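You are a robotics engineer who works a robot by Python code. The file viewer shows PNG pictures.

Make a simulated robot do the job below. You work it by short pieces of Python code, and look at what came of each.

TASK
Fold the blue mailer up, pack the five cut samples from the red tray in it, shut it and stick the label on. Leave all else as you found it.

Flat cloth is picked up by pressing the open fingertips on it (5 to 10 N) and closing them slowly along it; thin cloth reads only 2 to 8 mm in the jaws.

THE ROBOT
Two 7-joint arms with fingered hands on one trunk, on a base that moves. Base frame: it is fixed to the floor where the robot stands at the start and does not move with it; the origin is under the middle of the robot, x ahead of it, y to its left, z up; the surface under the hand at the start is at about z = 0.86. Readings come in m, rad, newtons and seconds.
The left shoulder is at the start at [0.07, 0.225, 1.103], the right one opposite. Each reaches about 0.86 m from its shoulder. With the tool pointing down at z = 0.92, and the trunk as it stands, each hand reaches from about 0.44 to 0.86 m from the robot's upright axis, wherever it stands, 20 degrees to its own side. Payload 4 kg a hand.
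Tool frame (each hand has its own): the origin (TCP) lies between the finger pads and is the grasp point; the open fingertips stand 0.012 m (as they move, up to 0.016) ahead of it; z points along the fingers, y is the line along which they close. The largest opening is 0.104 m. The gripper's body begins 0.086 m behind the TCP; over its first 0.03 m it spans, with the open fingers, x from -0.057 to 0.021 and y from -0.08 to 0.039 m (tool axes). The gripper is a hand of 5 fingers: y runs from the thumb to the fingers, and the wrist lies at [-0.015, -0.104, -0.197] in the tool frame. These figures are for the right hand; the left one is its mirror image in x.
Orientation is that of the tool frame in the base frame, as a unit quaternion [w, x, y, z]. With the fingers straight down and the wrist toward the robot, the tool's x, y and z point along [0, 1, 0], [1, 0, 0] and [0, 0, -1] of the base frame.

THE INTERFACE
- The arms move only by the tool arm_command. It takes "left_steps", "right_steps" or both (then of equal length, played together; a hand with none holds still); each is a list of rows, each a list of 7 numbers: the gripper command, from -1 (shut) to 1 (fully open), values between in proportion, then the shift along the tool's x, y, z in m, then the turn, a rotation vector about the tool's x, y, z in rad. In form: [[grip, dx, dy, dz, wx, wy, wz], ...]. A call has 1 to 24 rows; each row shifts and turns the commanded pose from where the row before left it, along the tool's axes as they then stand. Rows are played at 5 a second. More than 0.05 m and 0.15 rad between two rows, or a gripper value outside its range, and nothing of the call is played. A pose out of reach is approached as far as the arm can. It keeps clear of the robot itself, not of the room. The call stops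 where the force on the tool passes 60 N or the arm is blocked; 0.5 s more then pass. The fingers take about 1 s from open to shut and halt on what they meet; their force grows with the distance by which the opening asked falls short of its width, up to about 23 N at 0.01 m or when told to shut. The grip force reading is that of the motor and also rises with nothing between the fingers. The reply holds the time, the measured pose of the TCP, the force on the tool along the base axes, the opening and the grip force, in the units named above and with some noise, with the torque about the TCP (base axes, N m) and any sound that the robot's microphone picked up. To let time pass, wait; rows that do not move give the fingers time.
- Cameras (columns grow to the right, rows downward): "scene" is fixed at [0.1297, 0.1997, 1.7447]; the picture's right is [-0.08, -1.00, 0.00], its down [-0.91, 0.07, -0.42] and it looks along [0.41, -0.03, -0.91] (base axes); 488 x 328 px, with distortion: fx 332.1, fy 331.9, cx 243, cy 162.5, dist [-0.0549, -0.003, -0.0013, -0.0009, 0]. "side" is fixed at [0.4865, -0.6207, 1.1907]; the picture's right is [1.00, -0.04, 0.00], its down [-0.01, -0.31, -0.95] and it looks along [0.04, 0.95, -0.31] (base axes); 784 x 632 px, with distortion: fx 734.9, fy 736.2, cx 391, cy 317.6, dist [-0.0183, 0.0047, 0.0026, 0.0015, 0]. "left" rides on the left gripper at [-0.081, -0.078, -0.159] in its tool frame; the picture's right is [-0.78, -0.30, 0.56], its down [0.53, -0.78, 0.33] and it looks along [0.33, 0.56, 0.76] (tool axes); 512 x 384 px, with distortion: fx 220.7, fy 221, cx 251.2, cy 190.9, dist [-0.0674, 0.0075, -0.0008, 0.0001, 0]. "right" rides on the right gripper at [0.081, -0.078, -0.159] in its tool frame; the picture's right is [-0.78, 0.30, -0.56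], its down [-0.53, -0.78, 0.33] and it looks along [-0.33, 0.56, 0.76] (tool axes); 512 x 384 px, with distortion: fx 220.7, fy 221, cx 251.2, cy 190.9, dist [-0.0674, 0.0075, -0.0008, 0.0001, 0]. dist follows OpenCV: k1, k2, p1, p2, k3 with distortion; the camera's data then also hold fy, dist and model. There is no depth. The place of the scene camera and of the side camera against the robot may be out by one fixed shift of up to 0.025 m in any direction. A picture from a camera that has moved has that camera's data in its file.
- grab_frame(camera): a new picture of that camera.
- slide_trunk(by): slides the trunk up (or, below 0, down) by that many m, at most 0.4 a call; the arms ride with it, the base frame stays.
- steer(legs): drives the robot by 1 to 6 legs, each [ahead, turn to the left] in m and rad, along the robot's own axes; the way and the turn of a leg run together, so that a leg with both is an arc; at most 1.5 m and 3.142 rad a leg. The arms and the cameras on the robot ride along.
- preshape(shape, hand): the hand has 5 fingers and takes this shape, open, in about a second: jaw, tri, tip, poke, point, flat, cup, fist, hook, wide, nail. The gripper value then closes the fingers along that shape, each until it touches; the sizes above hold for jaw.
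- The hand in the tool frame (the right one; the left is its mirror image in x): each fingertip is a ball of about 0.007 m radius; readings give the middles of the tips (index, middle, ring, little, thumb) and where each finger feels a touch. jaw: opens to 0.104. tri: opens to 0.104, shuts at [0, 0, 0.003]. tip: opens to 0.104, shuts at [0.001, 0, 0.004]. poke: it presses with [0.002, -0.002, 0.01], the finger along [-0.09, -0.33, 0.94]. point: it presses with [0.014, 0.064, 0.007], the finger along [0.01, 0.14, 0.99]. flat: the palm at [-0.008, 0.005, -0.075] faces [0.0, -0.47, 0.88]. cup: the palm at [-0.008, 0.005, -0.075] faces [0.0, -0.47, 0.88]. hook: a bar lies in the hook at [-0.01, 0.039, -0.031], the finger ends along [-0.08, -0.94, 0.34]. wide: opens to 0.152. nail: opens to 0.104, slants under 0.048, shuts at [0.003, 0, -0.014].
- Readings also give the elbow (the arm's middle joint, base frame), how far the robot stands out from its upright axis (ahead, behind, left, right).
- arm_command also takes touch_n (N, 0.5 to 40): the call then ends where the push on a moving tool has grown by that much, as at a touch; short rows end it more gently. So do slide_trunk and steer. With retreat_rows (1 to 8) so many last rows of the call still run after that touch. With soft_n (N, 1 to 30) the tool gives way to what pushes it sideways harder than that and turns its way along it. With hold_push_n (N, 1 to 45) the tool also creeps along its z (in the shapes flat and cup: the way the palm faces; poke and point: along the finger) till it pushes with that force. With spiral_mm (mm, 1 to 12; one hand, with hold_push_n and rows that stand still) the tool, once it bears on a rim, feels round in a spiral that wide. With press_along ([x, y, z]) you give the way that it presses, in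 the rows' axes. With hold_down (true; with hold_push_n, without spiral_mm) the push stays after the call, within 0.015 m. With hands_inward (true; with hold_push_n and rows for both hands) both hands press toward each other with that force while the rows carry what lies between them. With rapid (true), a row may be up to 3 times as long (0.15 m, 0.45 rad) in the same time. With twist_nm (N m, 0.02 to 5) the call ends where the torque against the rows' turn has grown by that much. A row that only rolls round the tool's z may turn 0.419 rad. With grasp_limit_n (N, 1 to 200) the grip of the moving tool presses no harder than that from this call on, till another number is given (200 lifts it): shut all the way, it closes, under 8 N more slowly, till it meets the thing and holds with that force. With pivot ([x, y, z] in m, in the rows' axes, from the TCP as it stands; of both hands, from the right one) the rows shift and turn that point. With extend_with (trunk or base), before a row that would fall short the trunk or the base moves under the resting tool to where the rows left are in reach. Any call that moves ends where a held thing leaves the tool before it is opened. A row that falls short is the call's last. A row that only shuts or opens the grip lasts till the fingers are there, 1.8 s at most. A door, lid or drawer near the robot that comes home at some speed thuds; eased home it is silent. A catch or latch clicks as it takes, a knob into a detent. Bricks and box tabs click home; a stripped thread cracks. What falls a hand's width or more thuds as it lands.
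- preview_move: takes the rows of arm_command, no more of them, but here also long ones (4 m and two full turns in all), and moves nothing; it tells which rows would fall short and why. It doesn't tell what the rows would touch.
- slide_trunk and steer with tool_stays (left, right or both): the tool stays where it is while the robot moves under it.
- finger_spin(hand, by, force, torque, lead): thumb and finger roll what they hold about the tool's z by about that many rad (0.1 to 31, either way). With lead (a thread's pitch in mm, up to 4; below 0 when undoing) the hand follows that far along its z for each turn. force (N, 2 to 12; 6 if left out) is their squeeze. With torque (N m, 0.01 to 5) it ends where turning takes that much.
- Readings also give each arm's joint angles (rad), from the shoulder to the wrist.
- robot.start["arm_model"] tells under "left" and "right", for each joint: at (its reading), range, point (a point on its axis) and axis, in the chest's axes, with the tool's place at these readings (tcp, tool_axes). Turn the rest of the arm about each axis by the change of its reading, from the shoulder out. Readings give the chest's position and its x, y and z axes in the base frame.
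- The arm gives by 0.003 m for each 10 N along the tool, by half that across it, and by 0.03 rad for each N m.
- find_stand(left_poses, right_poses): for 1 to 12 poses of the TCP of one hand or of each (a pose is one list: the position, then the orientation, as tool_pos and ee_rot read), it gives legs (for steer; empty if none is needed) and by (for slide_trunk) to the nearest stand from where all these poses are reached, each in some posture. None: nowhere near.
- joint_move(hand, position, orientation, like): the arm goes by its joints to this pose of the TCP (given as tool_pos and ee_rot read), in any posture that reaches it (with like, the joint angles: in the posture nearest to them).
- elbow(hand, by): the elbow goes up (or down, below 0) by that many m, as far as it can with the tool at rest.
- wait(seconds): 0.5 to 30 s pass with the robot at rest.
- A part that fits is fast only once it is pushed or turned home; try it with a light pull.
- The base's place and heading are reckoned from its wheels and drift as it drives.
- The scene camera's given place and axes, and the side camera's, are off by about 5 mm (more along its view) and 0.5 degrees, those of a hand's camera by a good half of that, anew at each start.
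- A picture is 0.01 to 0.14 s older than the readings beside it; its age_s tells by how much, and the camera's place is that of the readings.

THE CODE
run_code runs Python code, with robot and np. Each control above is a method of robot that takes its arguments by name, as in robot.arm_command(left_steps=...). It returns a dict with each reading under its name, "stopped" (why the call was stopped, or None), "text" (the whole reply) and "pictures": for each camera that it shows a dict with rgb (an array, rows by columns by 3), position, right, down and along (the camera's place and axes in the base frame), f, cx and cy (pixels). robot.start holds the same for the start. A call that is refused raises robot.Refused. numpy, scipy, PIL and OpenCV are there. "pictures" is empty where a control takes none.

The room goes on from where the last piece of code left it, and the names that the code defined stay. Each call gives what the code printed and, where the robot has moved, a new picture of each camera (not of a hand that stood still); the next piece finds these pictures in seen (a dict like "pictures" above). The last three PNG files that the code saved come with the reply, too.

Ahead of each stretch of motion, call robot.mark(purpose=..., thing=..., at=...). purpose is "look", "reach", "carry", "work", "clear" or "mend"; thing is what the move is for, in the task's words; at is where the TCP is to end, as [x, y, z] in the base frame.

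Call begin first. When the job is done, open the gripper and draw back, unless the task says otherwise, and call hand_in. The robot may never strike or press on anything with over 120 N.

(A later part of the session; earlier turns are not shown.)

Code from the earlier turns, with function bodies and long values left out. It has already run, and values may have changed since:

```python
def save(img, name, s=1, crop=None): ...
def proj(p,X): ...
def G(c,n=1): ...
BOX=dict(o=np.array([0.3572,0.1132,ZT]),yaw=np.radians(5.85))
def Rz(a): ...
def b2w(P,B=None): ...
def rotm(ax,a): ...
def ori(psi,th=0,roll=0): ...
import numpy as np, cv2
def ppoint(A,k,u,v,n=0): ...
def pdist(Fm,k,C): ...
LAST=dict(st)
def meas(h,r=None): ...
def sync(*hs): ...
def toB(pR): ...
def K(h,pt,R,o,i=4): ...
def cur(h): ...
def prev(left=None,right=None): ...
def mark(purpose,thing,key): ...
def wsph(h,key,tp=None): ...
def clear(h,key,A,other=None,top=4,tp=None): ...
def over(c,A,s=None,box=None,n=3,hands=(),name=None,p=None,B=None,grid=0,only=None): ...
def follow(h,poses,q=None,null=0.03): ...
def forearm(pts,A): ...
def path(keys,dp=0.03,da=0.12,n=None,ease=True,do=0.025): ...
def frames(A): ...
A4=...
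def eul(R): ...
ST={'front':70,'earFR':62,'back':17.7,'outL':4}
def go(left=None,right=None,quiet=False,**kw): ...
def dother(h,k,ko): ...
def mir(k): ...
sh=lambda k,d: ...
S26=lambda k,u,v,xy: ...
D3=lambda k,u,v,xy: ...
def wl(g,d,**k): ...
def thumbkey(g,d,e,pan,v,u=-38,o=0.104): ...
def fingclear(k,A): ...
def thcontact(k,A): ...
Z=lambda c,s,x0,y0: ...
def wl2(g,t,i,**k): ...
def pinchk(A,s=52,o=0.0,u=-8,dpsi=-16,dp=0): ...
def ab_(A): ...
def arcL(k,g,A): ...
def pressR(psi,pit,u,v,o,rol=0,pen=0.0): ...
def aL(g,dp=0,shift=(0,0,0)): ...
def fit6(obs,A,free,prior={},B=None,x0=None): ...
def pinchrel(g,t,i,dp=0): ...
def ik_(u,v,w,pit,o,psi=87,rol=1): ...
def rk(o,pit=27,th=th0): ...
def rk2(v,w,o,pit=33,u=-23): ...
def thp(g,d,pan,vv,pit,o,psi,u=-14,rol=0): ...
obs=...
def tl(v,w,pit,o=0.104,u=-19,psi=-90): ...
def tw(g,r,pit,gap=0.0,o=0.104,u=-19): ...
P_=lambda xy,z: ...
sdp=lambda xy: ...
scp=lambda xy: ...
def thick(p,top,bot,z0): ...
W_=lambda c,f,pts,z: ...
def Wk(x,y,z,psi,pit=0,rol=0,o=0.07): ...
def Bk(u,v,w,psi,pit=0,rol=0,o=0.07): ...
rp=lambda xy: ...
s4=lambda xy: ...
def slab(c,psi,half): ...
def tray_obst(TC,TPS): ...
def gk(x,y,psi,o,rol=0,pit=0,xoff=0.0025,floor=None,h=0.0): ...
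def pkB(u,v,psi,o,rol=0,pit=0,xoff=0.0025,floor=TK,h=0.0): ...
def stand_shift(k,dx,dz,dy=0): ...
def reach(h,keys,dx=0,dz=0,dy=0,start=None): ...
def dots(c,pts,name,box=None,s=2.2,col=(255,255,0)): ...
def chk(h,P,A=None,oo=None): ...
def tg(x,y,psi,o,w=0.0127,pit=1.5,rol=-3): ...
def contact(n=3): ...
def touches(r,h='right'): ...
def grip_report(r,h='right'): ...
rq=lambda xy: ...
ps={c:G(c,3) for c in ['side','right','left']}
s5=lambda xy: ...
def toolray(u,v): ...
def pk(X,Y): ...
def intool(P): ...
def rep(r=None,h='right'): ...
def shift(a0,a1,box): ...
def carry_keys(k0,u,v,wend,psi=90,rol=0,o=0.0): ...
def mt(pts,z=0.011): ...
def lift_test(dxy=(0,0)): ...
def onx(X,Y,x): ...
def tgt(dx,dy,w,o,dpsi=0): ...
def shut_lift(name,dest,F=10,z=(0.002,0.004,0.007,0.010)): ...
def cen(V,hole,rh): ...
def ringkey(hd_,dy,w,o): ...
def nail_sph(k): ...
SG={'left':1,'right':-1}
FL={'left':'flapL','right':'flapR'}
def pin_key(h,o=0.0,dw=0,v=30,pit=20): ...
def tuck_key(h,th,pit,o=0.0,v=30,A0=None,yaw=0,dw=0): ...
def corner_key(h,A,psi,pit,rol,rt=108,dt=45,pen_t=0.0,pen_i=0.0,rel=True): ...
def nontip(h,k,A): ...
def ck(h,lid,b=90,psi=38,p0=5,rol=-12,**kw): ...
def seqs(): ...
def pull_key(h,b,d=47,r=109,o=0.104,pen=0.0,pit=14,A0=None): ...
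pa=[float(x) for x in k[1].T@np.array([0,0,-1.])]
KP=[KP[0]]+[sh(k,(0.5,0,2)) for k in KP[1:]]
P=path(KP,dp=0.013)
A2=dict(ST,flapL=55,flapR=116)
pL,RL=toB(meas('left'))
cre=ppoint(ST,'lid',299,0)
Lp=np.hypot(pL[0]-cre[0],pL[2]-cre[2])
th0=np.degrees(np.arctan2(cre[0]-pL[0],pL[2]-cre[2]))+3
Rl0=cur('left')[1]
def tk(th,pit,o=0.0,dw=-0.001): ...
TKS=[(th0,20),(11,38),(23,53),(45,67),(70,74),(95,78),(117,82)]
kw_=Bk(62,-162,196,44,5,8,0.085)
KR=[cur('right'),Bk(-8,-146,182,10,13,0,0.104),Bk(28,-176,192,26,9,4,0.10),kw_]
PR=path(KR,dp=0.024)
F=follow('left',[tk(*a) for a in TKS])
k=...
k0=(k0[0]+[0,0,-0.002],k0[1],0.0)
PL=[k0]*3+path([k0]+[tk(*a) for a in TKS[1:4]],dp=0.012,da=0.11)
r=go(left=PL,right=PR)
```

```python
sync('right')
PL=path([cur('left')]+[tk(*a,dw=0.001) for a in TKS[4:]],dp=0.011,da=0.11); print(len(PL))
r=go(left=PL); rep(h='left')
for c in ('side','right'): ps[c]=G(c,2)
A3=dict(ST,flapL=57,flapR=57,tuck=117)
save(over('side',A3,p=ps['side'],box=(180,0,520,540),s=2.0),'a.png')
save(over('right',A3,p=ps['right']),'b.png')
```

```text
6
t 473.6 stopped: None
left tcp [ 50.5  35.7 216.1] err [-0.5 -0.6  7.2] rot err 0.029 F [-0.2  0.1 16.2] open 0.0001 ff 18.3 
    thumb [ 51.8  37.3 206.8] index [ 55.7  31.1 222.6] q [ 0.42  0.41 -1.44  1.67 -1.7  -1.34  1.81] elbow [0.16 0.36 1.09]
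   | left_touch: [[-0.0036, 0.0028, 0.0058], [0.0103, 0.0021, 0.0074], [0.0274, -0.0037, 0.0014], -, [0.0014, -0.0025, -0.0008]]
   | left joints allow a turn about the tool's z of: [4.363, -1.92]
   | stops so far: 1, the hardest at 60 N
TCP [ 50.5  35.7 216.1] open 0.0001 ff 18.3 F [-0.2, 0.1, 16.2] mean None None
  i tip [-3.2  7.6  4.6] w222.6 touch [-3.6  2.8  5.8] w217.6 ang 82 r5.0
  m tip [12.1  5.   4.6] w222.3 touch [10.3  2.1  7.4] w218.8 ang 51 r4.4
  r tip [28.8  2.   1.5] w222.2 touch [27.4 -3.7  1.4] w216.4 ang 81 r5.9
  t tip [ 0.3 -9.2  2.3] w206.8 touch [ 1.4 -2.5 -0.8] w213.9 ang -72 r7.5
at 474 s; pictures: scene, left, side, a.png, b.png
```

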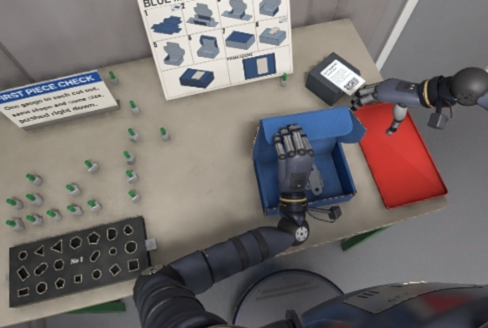

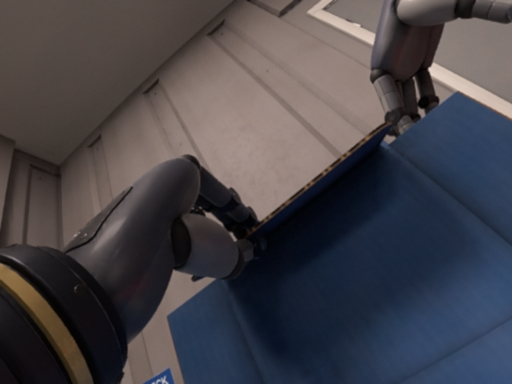

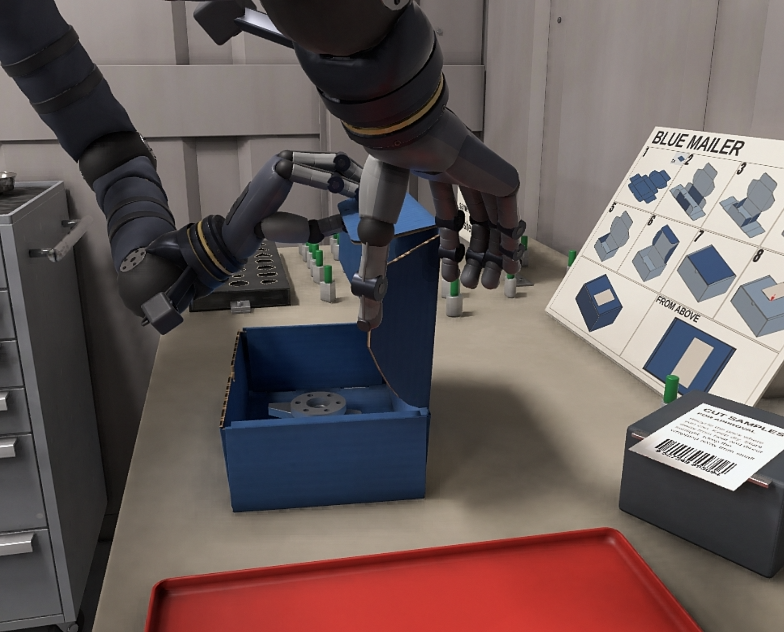

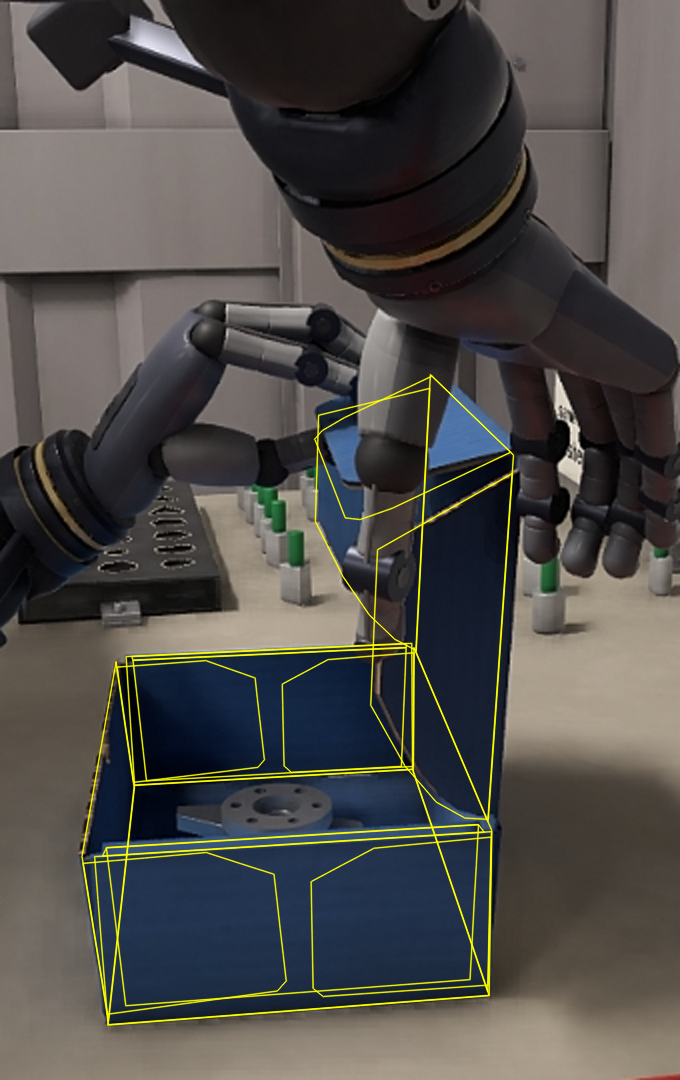

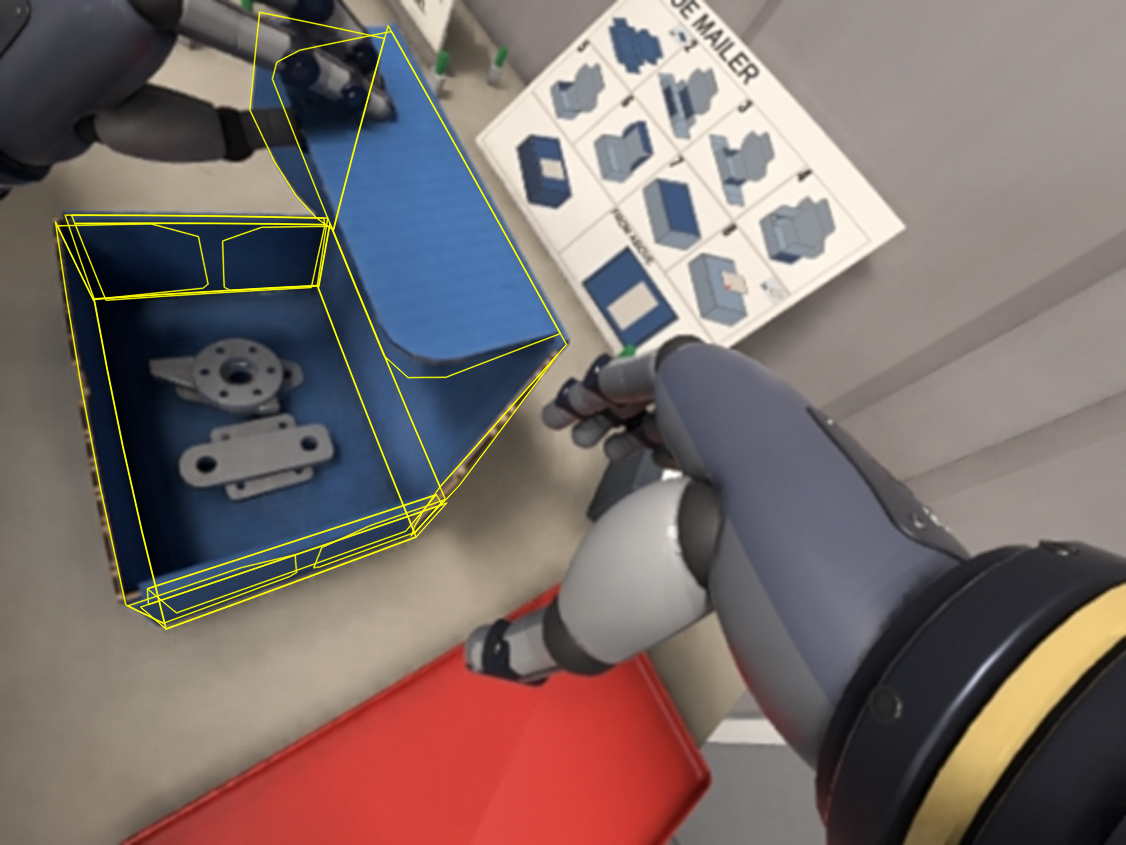

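```python
print(Rz(-BOX['yaw'])@LAST['left_ft_torque'],LAST['left_contact_force'])
obs=[(ps['right'],'tuck',348,-101.5,rp(465,360)),(ps['right'],'tuck',366,-84,rp(392,338)),(ps['right'],'lid',299,-107,rp(567,340)),(ps['right'],'lid',299,107,rp(390,28))]
try:
    for th in (100,104,108): print(th,[np.round(proj(p_,b2w(ppoint(dict(A3,tuck=th,back=87.5,lid=0),k,u,v)))[0]*2.2) for p_,k,u,v,uv in obs])
except Exception as e: print(e)
A4=dict(ST,flapL=57,flapR=56,tuck=104,back=87,lid=1)
save(over('side',A4,p=ps['side'],box=(300,140,480,440),s=3.6),'a.png')
save(over('right',A4,p=ps['right']),'b.png')
save(over('left',A4),'c.png')
```

```text
[ 0.148  -0.4366  0.03  ] [-0.2, 0.1, 16.2]
Traceback (most recent call last):
  File "code327", line 2, in <module>
    obs=[(ps['right'],'tuck',348,-101.5,rp(465,360)),(ps['right'],'tuck',366,-84,rp(392,338)),(ps['right'],'lid',299,-107,rp(567,340)),(ps['right'],'lid',299,107,rp(390,28))]
                                        ~~^^^^^^^^^
TypeError: <lambda>() takes 1 positional argument but 2 were given
at 474 s; pictures: none, as the robot has not moved
```

```python
A5=dict(ST,flapL=57,flapR=56,tuck=52)
k0=cur('left'); Rm=k0[1]
kwl=Bk(62,162,192,-44,5,-8,0.085)
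KL=[k0,(np.array([0.047,0.037,0.226]),rotm([0,1,0],np.radians(4))@Rm,0.03),(np.array([0.030,0.044,0.244]),rotm([0,1,0],np.radians(10))@Rm,0.055),Bk(-10,78,254,-14,58,2,0.06),Bk(-14,146,244,-26,34,-4,0.08),Bk(26,180,212,-38,14,-7,0.09),kwl]
PL=path(KL,dp=0.026,da=0.13); print(len(PL))
for k in PL: print(np.round(k[0]*1e3),eul(k[1]),clear('left',k,A5,other=cur('right'),top=3))
prev(left=PL)
```

```text
15
[ 50.  36. 215.] [-4.9 80.4  8.7] tuck/middle2 -1 tuck/middle3 -0 lid/middle3 17
[ 45.  38. 230.] [-5.4 76.6  8.4] tuck/index2 -9 tuck/index3 -8 lid/thumb3 32
[ 29.  45. 245.] [-6.4 71.1  7.8] tuck/index3 2 tuck/index2 12 lid/thumb3 55
[  8.  57. 251.] [-9.4 65.4  5.5] tuck/middle3 9 tuck/index2 26 lid/middle3 73
[ -8.  73. 254.] [-12.9  59.7   2.7] tuck/middle3 16 tuck/middle2 34 flapL/thumb3 77
[-11.  90. 254.] [-16.5  53.8   0.6] tuck/middle3 16 tuck/middle2 33 flapL/thumb3 71
[-13. 109. 252.] [-19.7  47.7  -1. ] tuck/index3 17 tuck/index2 33 flapL/thumb3 67
[-14. 127. 249.] [-22.7  41.4  -2.4] tuck/index3 18 tuck/index2 34 flapL/middle3 66
[-14. 143. 245.] [-25.5  35.2  -3.7] tuck/index3 22 tuck/index2 35 flapL/middle3 59
[-10. 157. 239.] [-28.5  29.   -4.9] tuck/index3 27 tuck/index2 36 flapL/middle3 49
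[  1. 169. 230.] [-32.   23.2  -5.8] tuck/index3 32 tuck/index2 36 flapL/middle3 37
[ 16. 178. 219.] [-35.7  17.5  -6.5] flapL/index3 23 tuck/index3 37 tuck/index2 38
[ 33. 179. 208.] [-39.4  11.9  -7.3] flapL/index3 14 flapL/index2 25 lid/index3 29
[ 53. 169. 197.] [-42.6   7.   -7.8] flapL/index3 12 flapL/index2 12 lid/index3 15
[ 62. 162. 192.] [-44.   5.  -8.] flapL/index2 10 flapL/index3 11 lid/index2 11
every row is in reach
left fingertips at the last pose, as now bent (base frame): [[0.487, 0.183, 1.045], [0.495, 0.196, 1.044], [0.502, 0.211, 1.045], [0.51, 0.226, 1.056], [0.477, 0.195, 1.047]]
at 474 s; pictures: scene, side
```

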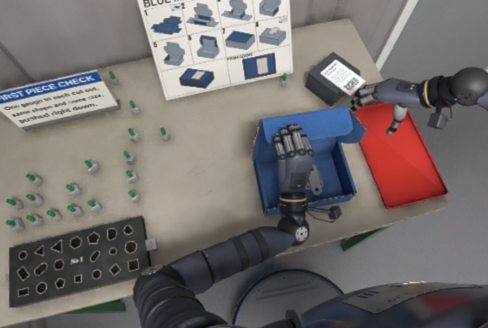

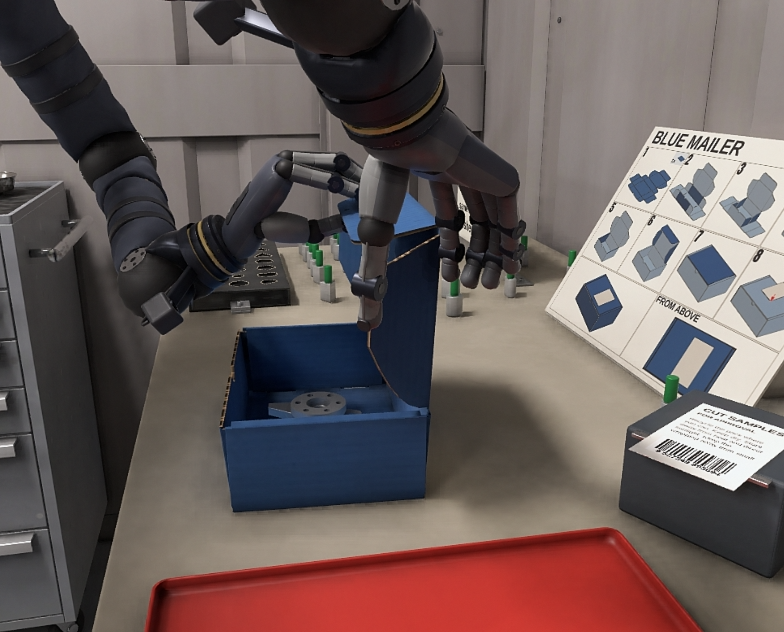

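```python
pre=[(np.array([0.0505,0.036,0.218]),Rm,0.03),(np.array([0.047,0.038,0.230]),rotm([0,1,0],np.radians(3))@Rm,0.055)]
PL=pre+path([pre[-1],(np.array([0.032,0.046,0.246]),rotm([0,1,0],np.radians(10))@Rm,0.055)]+KL[3:],dp=0.026,da=0.13)
mark('reach','mailer left flap',kwl)
r=go(left=PL,grasp_limit_n=200)
for c in ('side','right','left','scene'): ps[c]=G(c,3)
save(over('side',A5,p=ps['side'],box=(180,0,520,540),s=2.0),'a.png')
save(over('right',A5,p=ps['right']),'b.png')
save(over('left',A5,p=ps['left']),'c.png')
```

```text
t 477.3 stopped: None
left tcp [ 62.4 160.6 188.3] err [ 0.4 -1.4 -3.7] rot err 0.005 F [-0.8 -0.4  0.1] open 0.0862 ff 0.1 
    thumb [ 28.2 191.7 180.5] index [ 93.9 123.  188.7] q [ 1.31  0.98 -1.69  1.93  1.22 -0.57  0.34] elbow [0.21 0.52 1.31]
   | left joints allow a turn about the tool's z of: [0.0, -2.618]
   | stops so far: 1, the hardest at 60 N
at 477 s; pictures: scene, left, side, a.png, b.png, c.png
```

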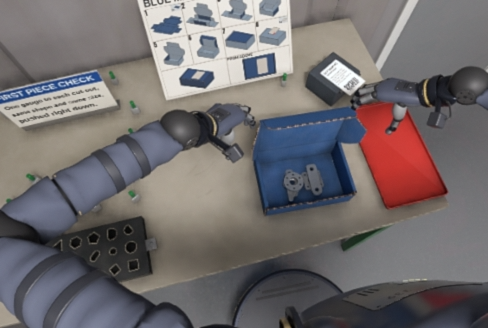

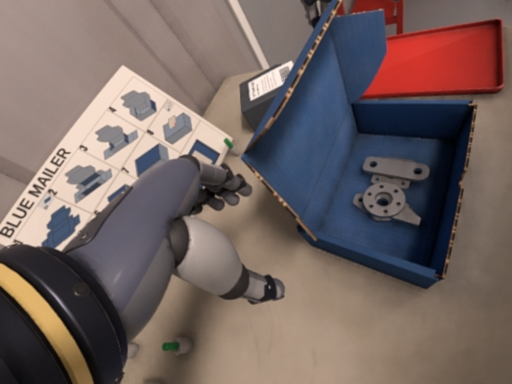

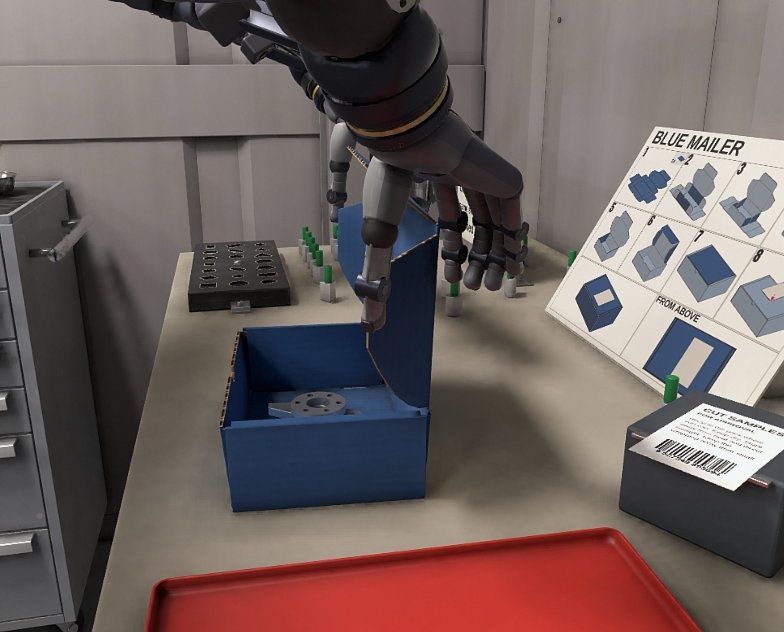

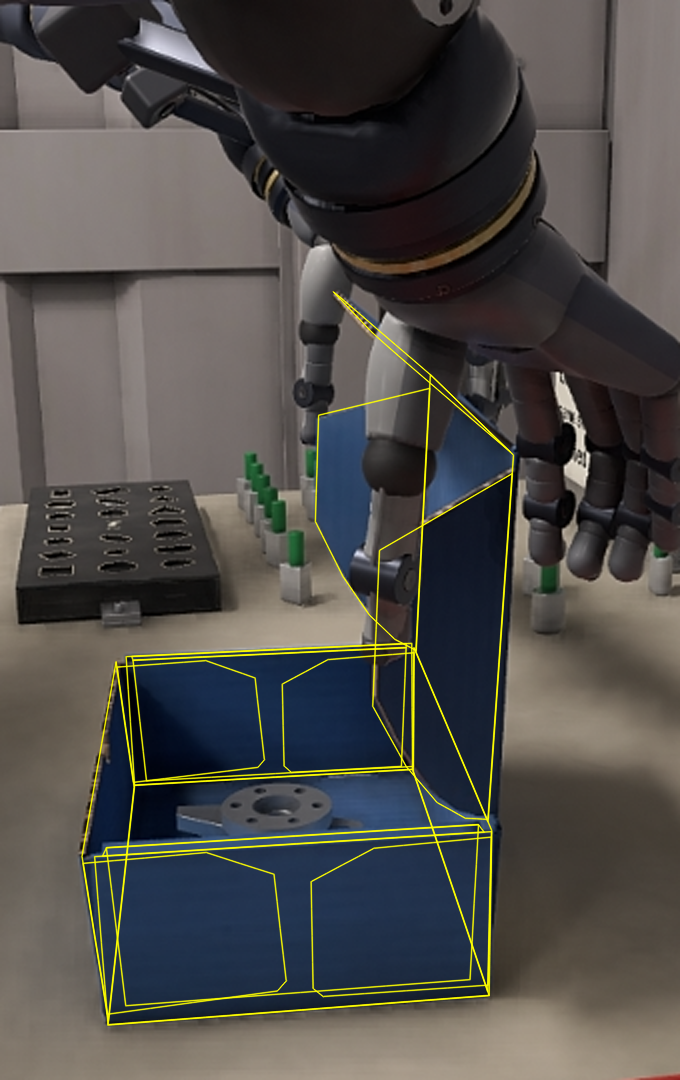

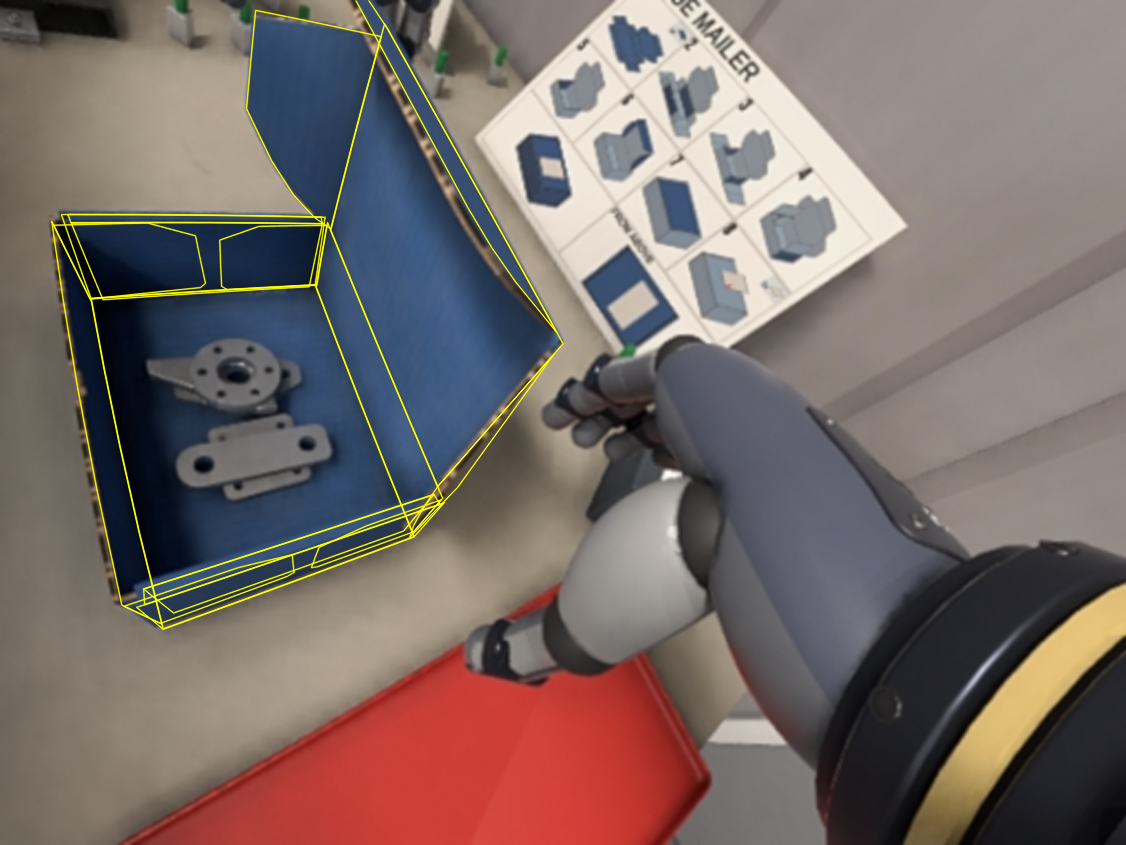

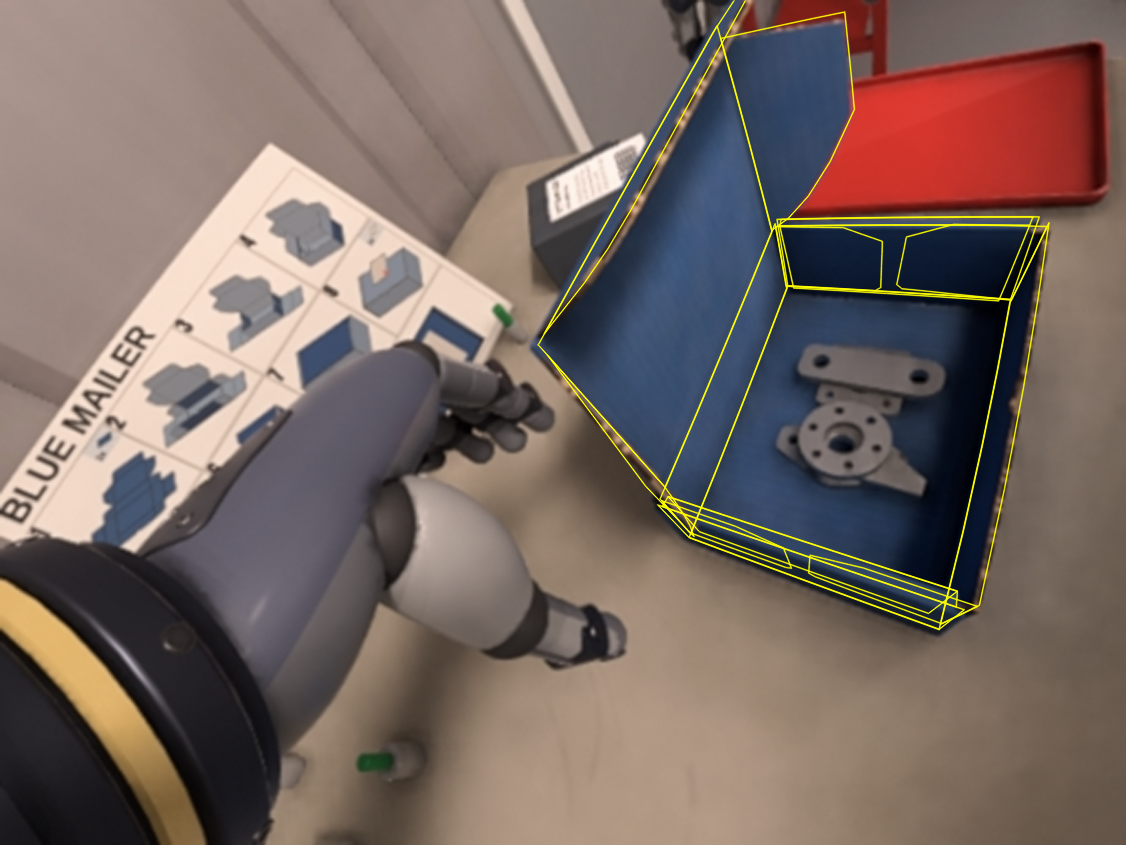

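```python
sync('left','right')
ST.update(back=87.5,lid=0.5,flapL=60,flapR=60,tuck=54)
def ck2(h,lid,b,back=87.5,o=0.060,pen=0.0,psi=38,rt=108,dt=45,p0=5):
    A=dict(ST,lid=lid,back=back,flapL=b,flapR=b); s=SG[h]; Fm=frames(A)
    R=rotm([0,1,0],-np.radians(p0+0.75*(lid+back-90)))@ori(-s*psi,0,-12*s)
    pt=ppoint(A,FL[h],150+rt,s*(107+dt))-Fm[FL[h]][0][:,2]*(0.0084-pen)
    return K(h,pt,R,o,4),A
PP={}
for h in ('left','right'):
    ks=[cur(h),ck2(h,0.5,56,pen=-0.008,psi=42,o=0.066)[0],ck2(h,0.5,66,pen=0.0,psi=40)[0],ck2(h,0.5,80,pen=0.002,psi=39)[0],ck2(h,0.5,95,pen=0.003)[0]]
    PP[h]=path(ks,n=9)
for k,k2 in zip(PP['left'],PP['right']): print(np.round(k[0]*1e3),'%.3f'%k[2],clear('left',k,dict(ST,flapL=95),other=k2,top=3),'| rest flap:',clear('left',k,ST,top=1))
prev(left=PP['left'],right=PP['right'])
```

```text
[ 67. 157. 188.] 0.084 lid/index3 11 lid/index2 11 flapL/index3 11 | rest flap: flapL/index3 10
[ 75. 150. 188.] 0.081 lid/index3 13 lid/index2 14 flapL/index3 15 | rest flap: lid/index3 13
[ 81. 140. 188.] 0.077 lid/index3 18 flapL/index3 19 lid/index2 19 | rest flap: lid/index3 18
[ 85. 130. 187.] 0.072 lid/index3 20 flapL/index3 22 lid/index2 23 | rest flap: lid/index3 20
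[ 86. 119. 187.] 0.066 lid/index3 18 lid/index2 22 tuck/index2 23 | rest flap: flapL/thumb3 10
[ 77. 112. 188.] 0.060 lid/index3 9 lid/index2 13 tuck/index2 15 | rest flap: flapL/thumb3 -1
[ 71. 103. 188.] 0.060 lid/index3 3 lid/index2 7 tuck/index2 9 | rest flap: flapL/thumb3 -7
[ 68.  92. 188.] 0.060 lid/index3 1 flapL/thumb3 3 lid/index2 5 | rest flap: lid/index3 1
[ 68.  86. 188.] 0.060 flapL/thumb3 -3 lid/index3 1 flapL/thumb2 3 | rest flap: lid/index3 1
every row is in reach
left fingertips at the last pose, as now bent (base frame): [[0.534, 0.085, 1.048], [0.542, 0.099, 1.046], [0.553, 0.112, 1.047], [0.562, 0.128, 1.059], [0.457, 0.141, 1.043]]
right fingertips at the last pose, as now bent (base frame): [[0.544, -0.017, 1.048], [0.556, -0.028, 1.045], [0.568, -0.039, 1.047], [0.58, -0.054, 1.059], [0.476, -0.089, 1.043]]
at 477 s; pictures: scene, side
```

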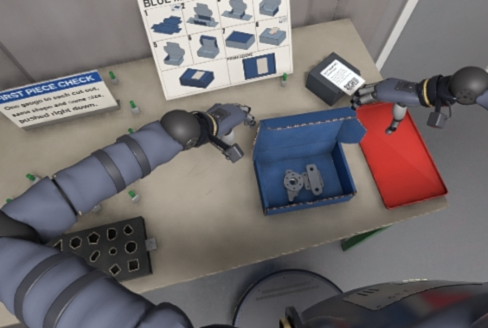

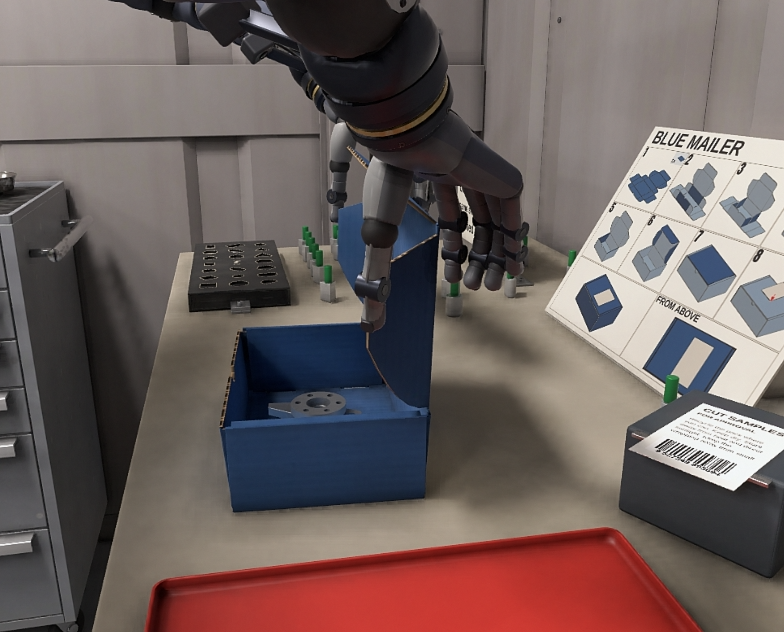

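```python
for h in ('left','right'):
    ka=ck2(h,0.5,56,pen=-0.012,psi=42)[0]
    PP[h]=path([cur(h),sh(ka,(-3,SG[h]*14,0))[:2]+(0.066,),ka],n=4)+path([ka,ck2(h,0.5,66,pen=0.0,psi=40)[0],ck2(h,0.5,80,pen=0.002,psi=39)[0],ck2(h,0.5,95,pen=0.003)[0]],n=5)
print([clear('left',k,ST,top=1) for k in PP['left'][:5]])
mark('work','mailer flaps',PP['right'][-1])
r=go(left=PP['left'],right=PP['right'])
A6=dict(ST,flapL=95,flapR=95)
for c in ('side','right','left','scene'): ps[c]=G(c,3)
save(over('scene',A6,p=ps['scene'],box=(200,80,400,230),s=5.5),'a.png')
save(over('right',A6,p=ps['right']),'b.png')
save(over('left',A6,p=ps['left']),'c.png')
```

```text
['flapL/index3 11', 'lid/index3 14', 'lid/index3 16', 'flapL/thumb3 15', 'flapL/thumb3 9']
t 479.6 stopped: None
left tcp [ 68.6  86.3 188.6] err [0.6 0.3 0.6] rot err 0.007 F [0.2 2.9 0. ] open 0.0617 ff 0.1 
    thumb [ 38.5 111.  183.4] index [ 93.8  58.2 187.6] q [ 1.29  0.77 -1.65  1.9   1.01 -0.7   0.69] elbow [0.26 0.48 1.29]
right tcp [ 69.1 -86.4 187.1] err [ 1.1 -0.4 -0.9] rot err 0.005 F [ 0.8 -1.9  0.3] open 0.0614 ff 0.2 
    thumb [  38.4 -110.8  181.8] index [ 94.3 -58.5 186.1] q [ 1.15  0.91 -1.48  1.93  1.09 -0.74  0.49] elbow [ 0.32 -0.44  1.28]
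   | left_touch: [-, -, -, -, [-0.0042, -0.0344, 0.0037]]
   | right_touch: [-, -, -, -, [0.0043, -0.0349, 0.0044]]
   | left joints allow a turn about the tool's z of: [0.175, -2.443]
   | right joints allow a turn about the tool's z of: [2.618, -3.142]
   | stops so far: 1, the hardest at 60 N
at 480 s; pictures: scene, right, left, side, a.png, b.png, c.png
```

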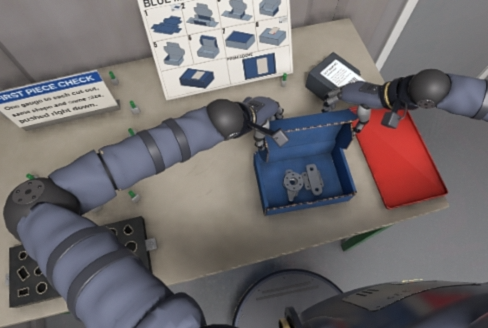

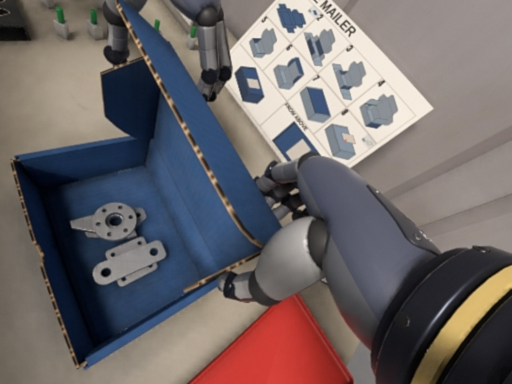

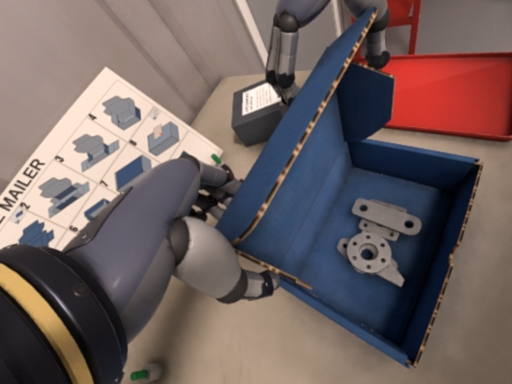

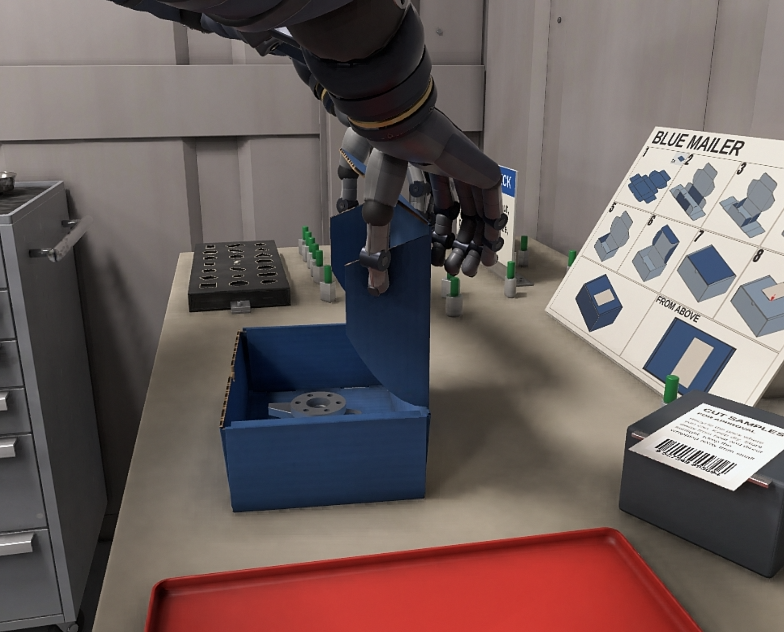

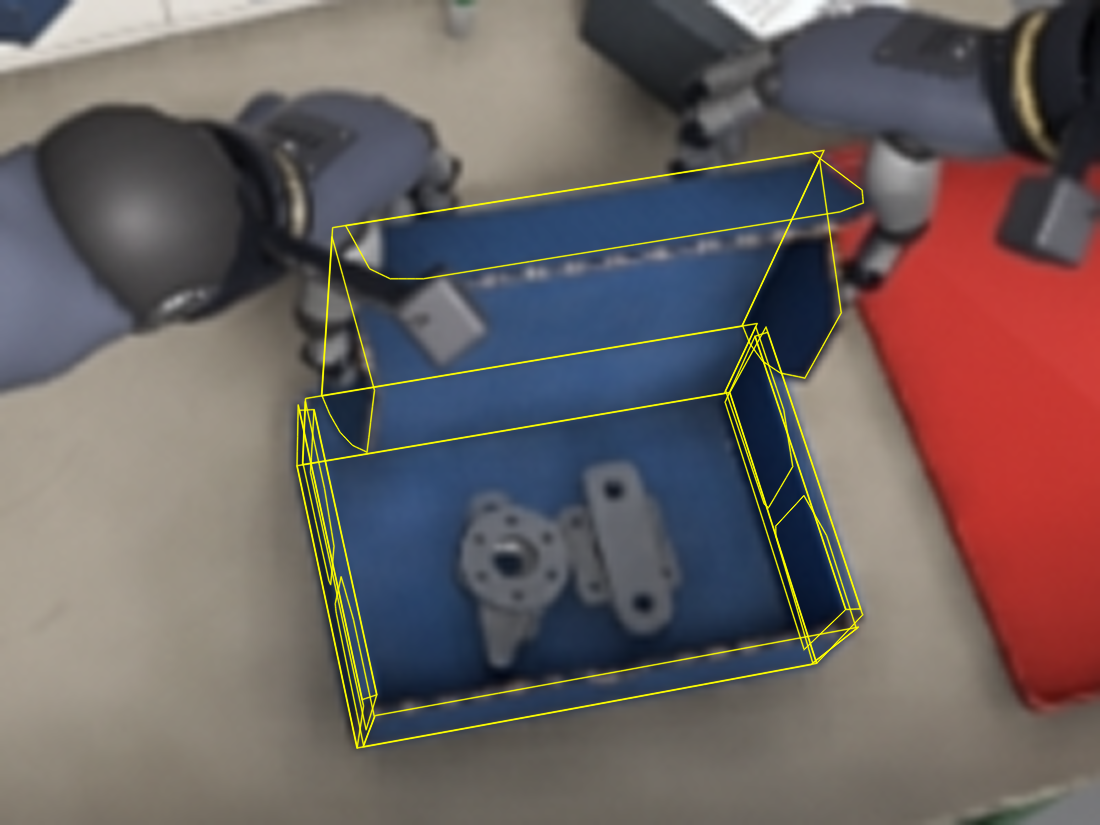

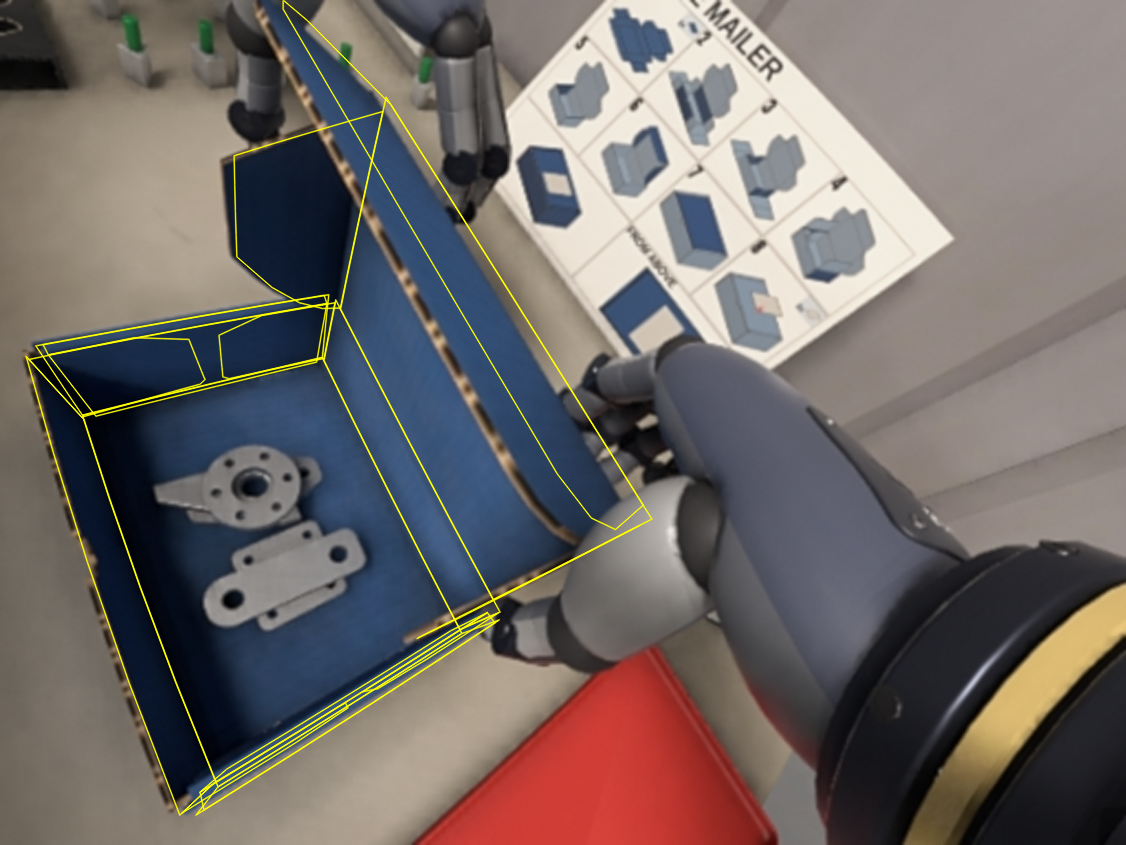

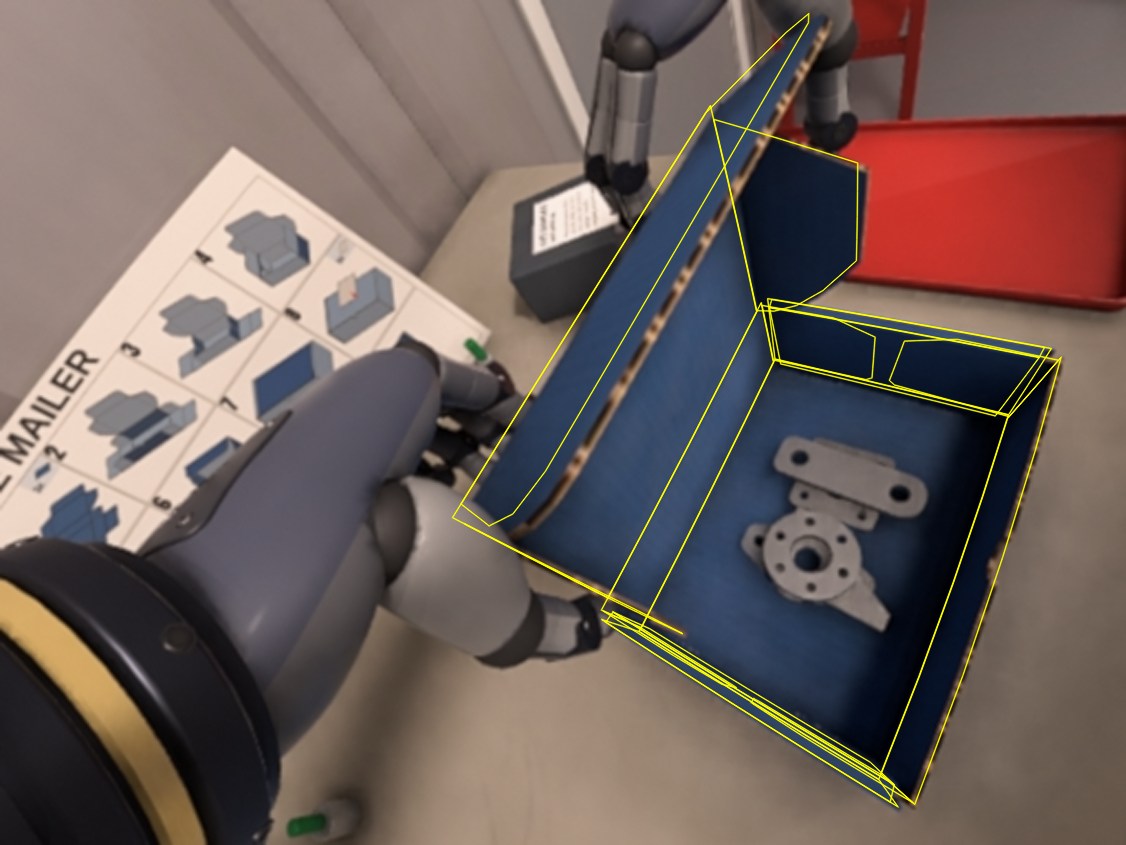

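```python
for h in ('left','right'):
    PP[h]=path([cur(h)]+[ck2(h,l_,95,back=b_,pen=0.003)[0] for l_,b_ in ((7,89),(17,89.5),(30,89.5))],n=7)
mark('work','mailer lid',ck2('right',53,95,back=89.5)[0])
r=go(left=PP['left'],right=PP['right'])
A6=dict(ST,flapL=95,flapR=95,lid=30,back=89.5,tuck=56)
for c in ('side','right','left'): ps[c]=G(c,2)
save(over('side',A6,p=ps['side'],box=(180,100,520,540),s=2.4),'a.png')
save(over('right',A6,p=ps['right']),'b.png')
save(over('left',A6,p=ps['left']),'c.png')
```

```text
t 481.5 stopped: None
left tcp [ 10.   86.2 163.9] err [-0.2  0.1  2.3] rot err 0.009 F [1.4 1.6 1.2] open 0.0594 ff 0.1 
    thumb [-15.8 108.6 148.3] index [ 33.2  58.3 175.4] q [ 0.89  0.88 -1.55  2.21 -0.01 -0.79  1.09] elbow [0.19 0.5  1.23]
right tcp [ 10.5 -86.8 162.1] err [ 0.4 -0.7  0.5] rot err 0.005 F [-0.9 -1.9  2. ] open 0.0642 ff 3.9 
    thumb [ -15.6 -109.9  144. ] index [ 34.8 -58.4 171.7] q [ 0.69  1.04 -1.33  2.23  0.07 -0.66  0.94] elbow [ 0.24 -0.47  1.23]
   | left_touch: [[-0.0088, 0.0345, 0.0044], -, -, -, [-0.0169, -0.0258, -0.0677]]
   | right_touch: [[0.0096, 0.034, 0.0052], -, -, -, [0.0167, -0.0259, -0.0681]]
   | left joints allow a turn about the tool's z of: [1.047, -1.92]
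   | right joints allow a turn about the tool's z of: [2.094, -0.873]
   | stops so far: 1, the hardest at 60 N
at 481 s; pictures: scene, right, left, side, a.png, b.png, c.png
```

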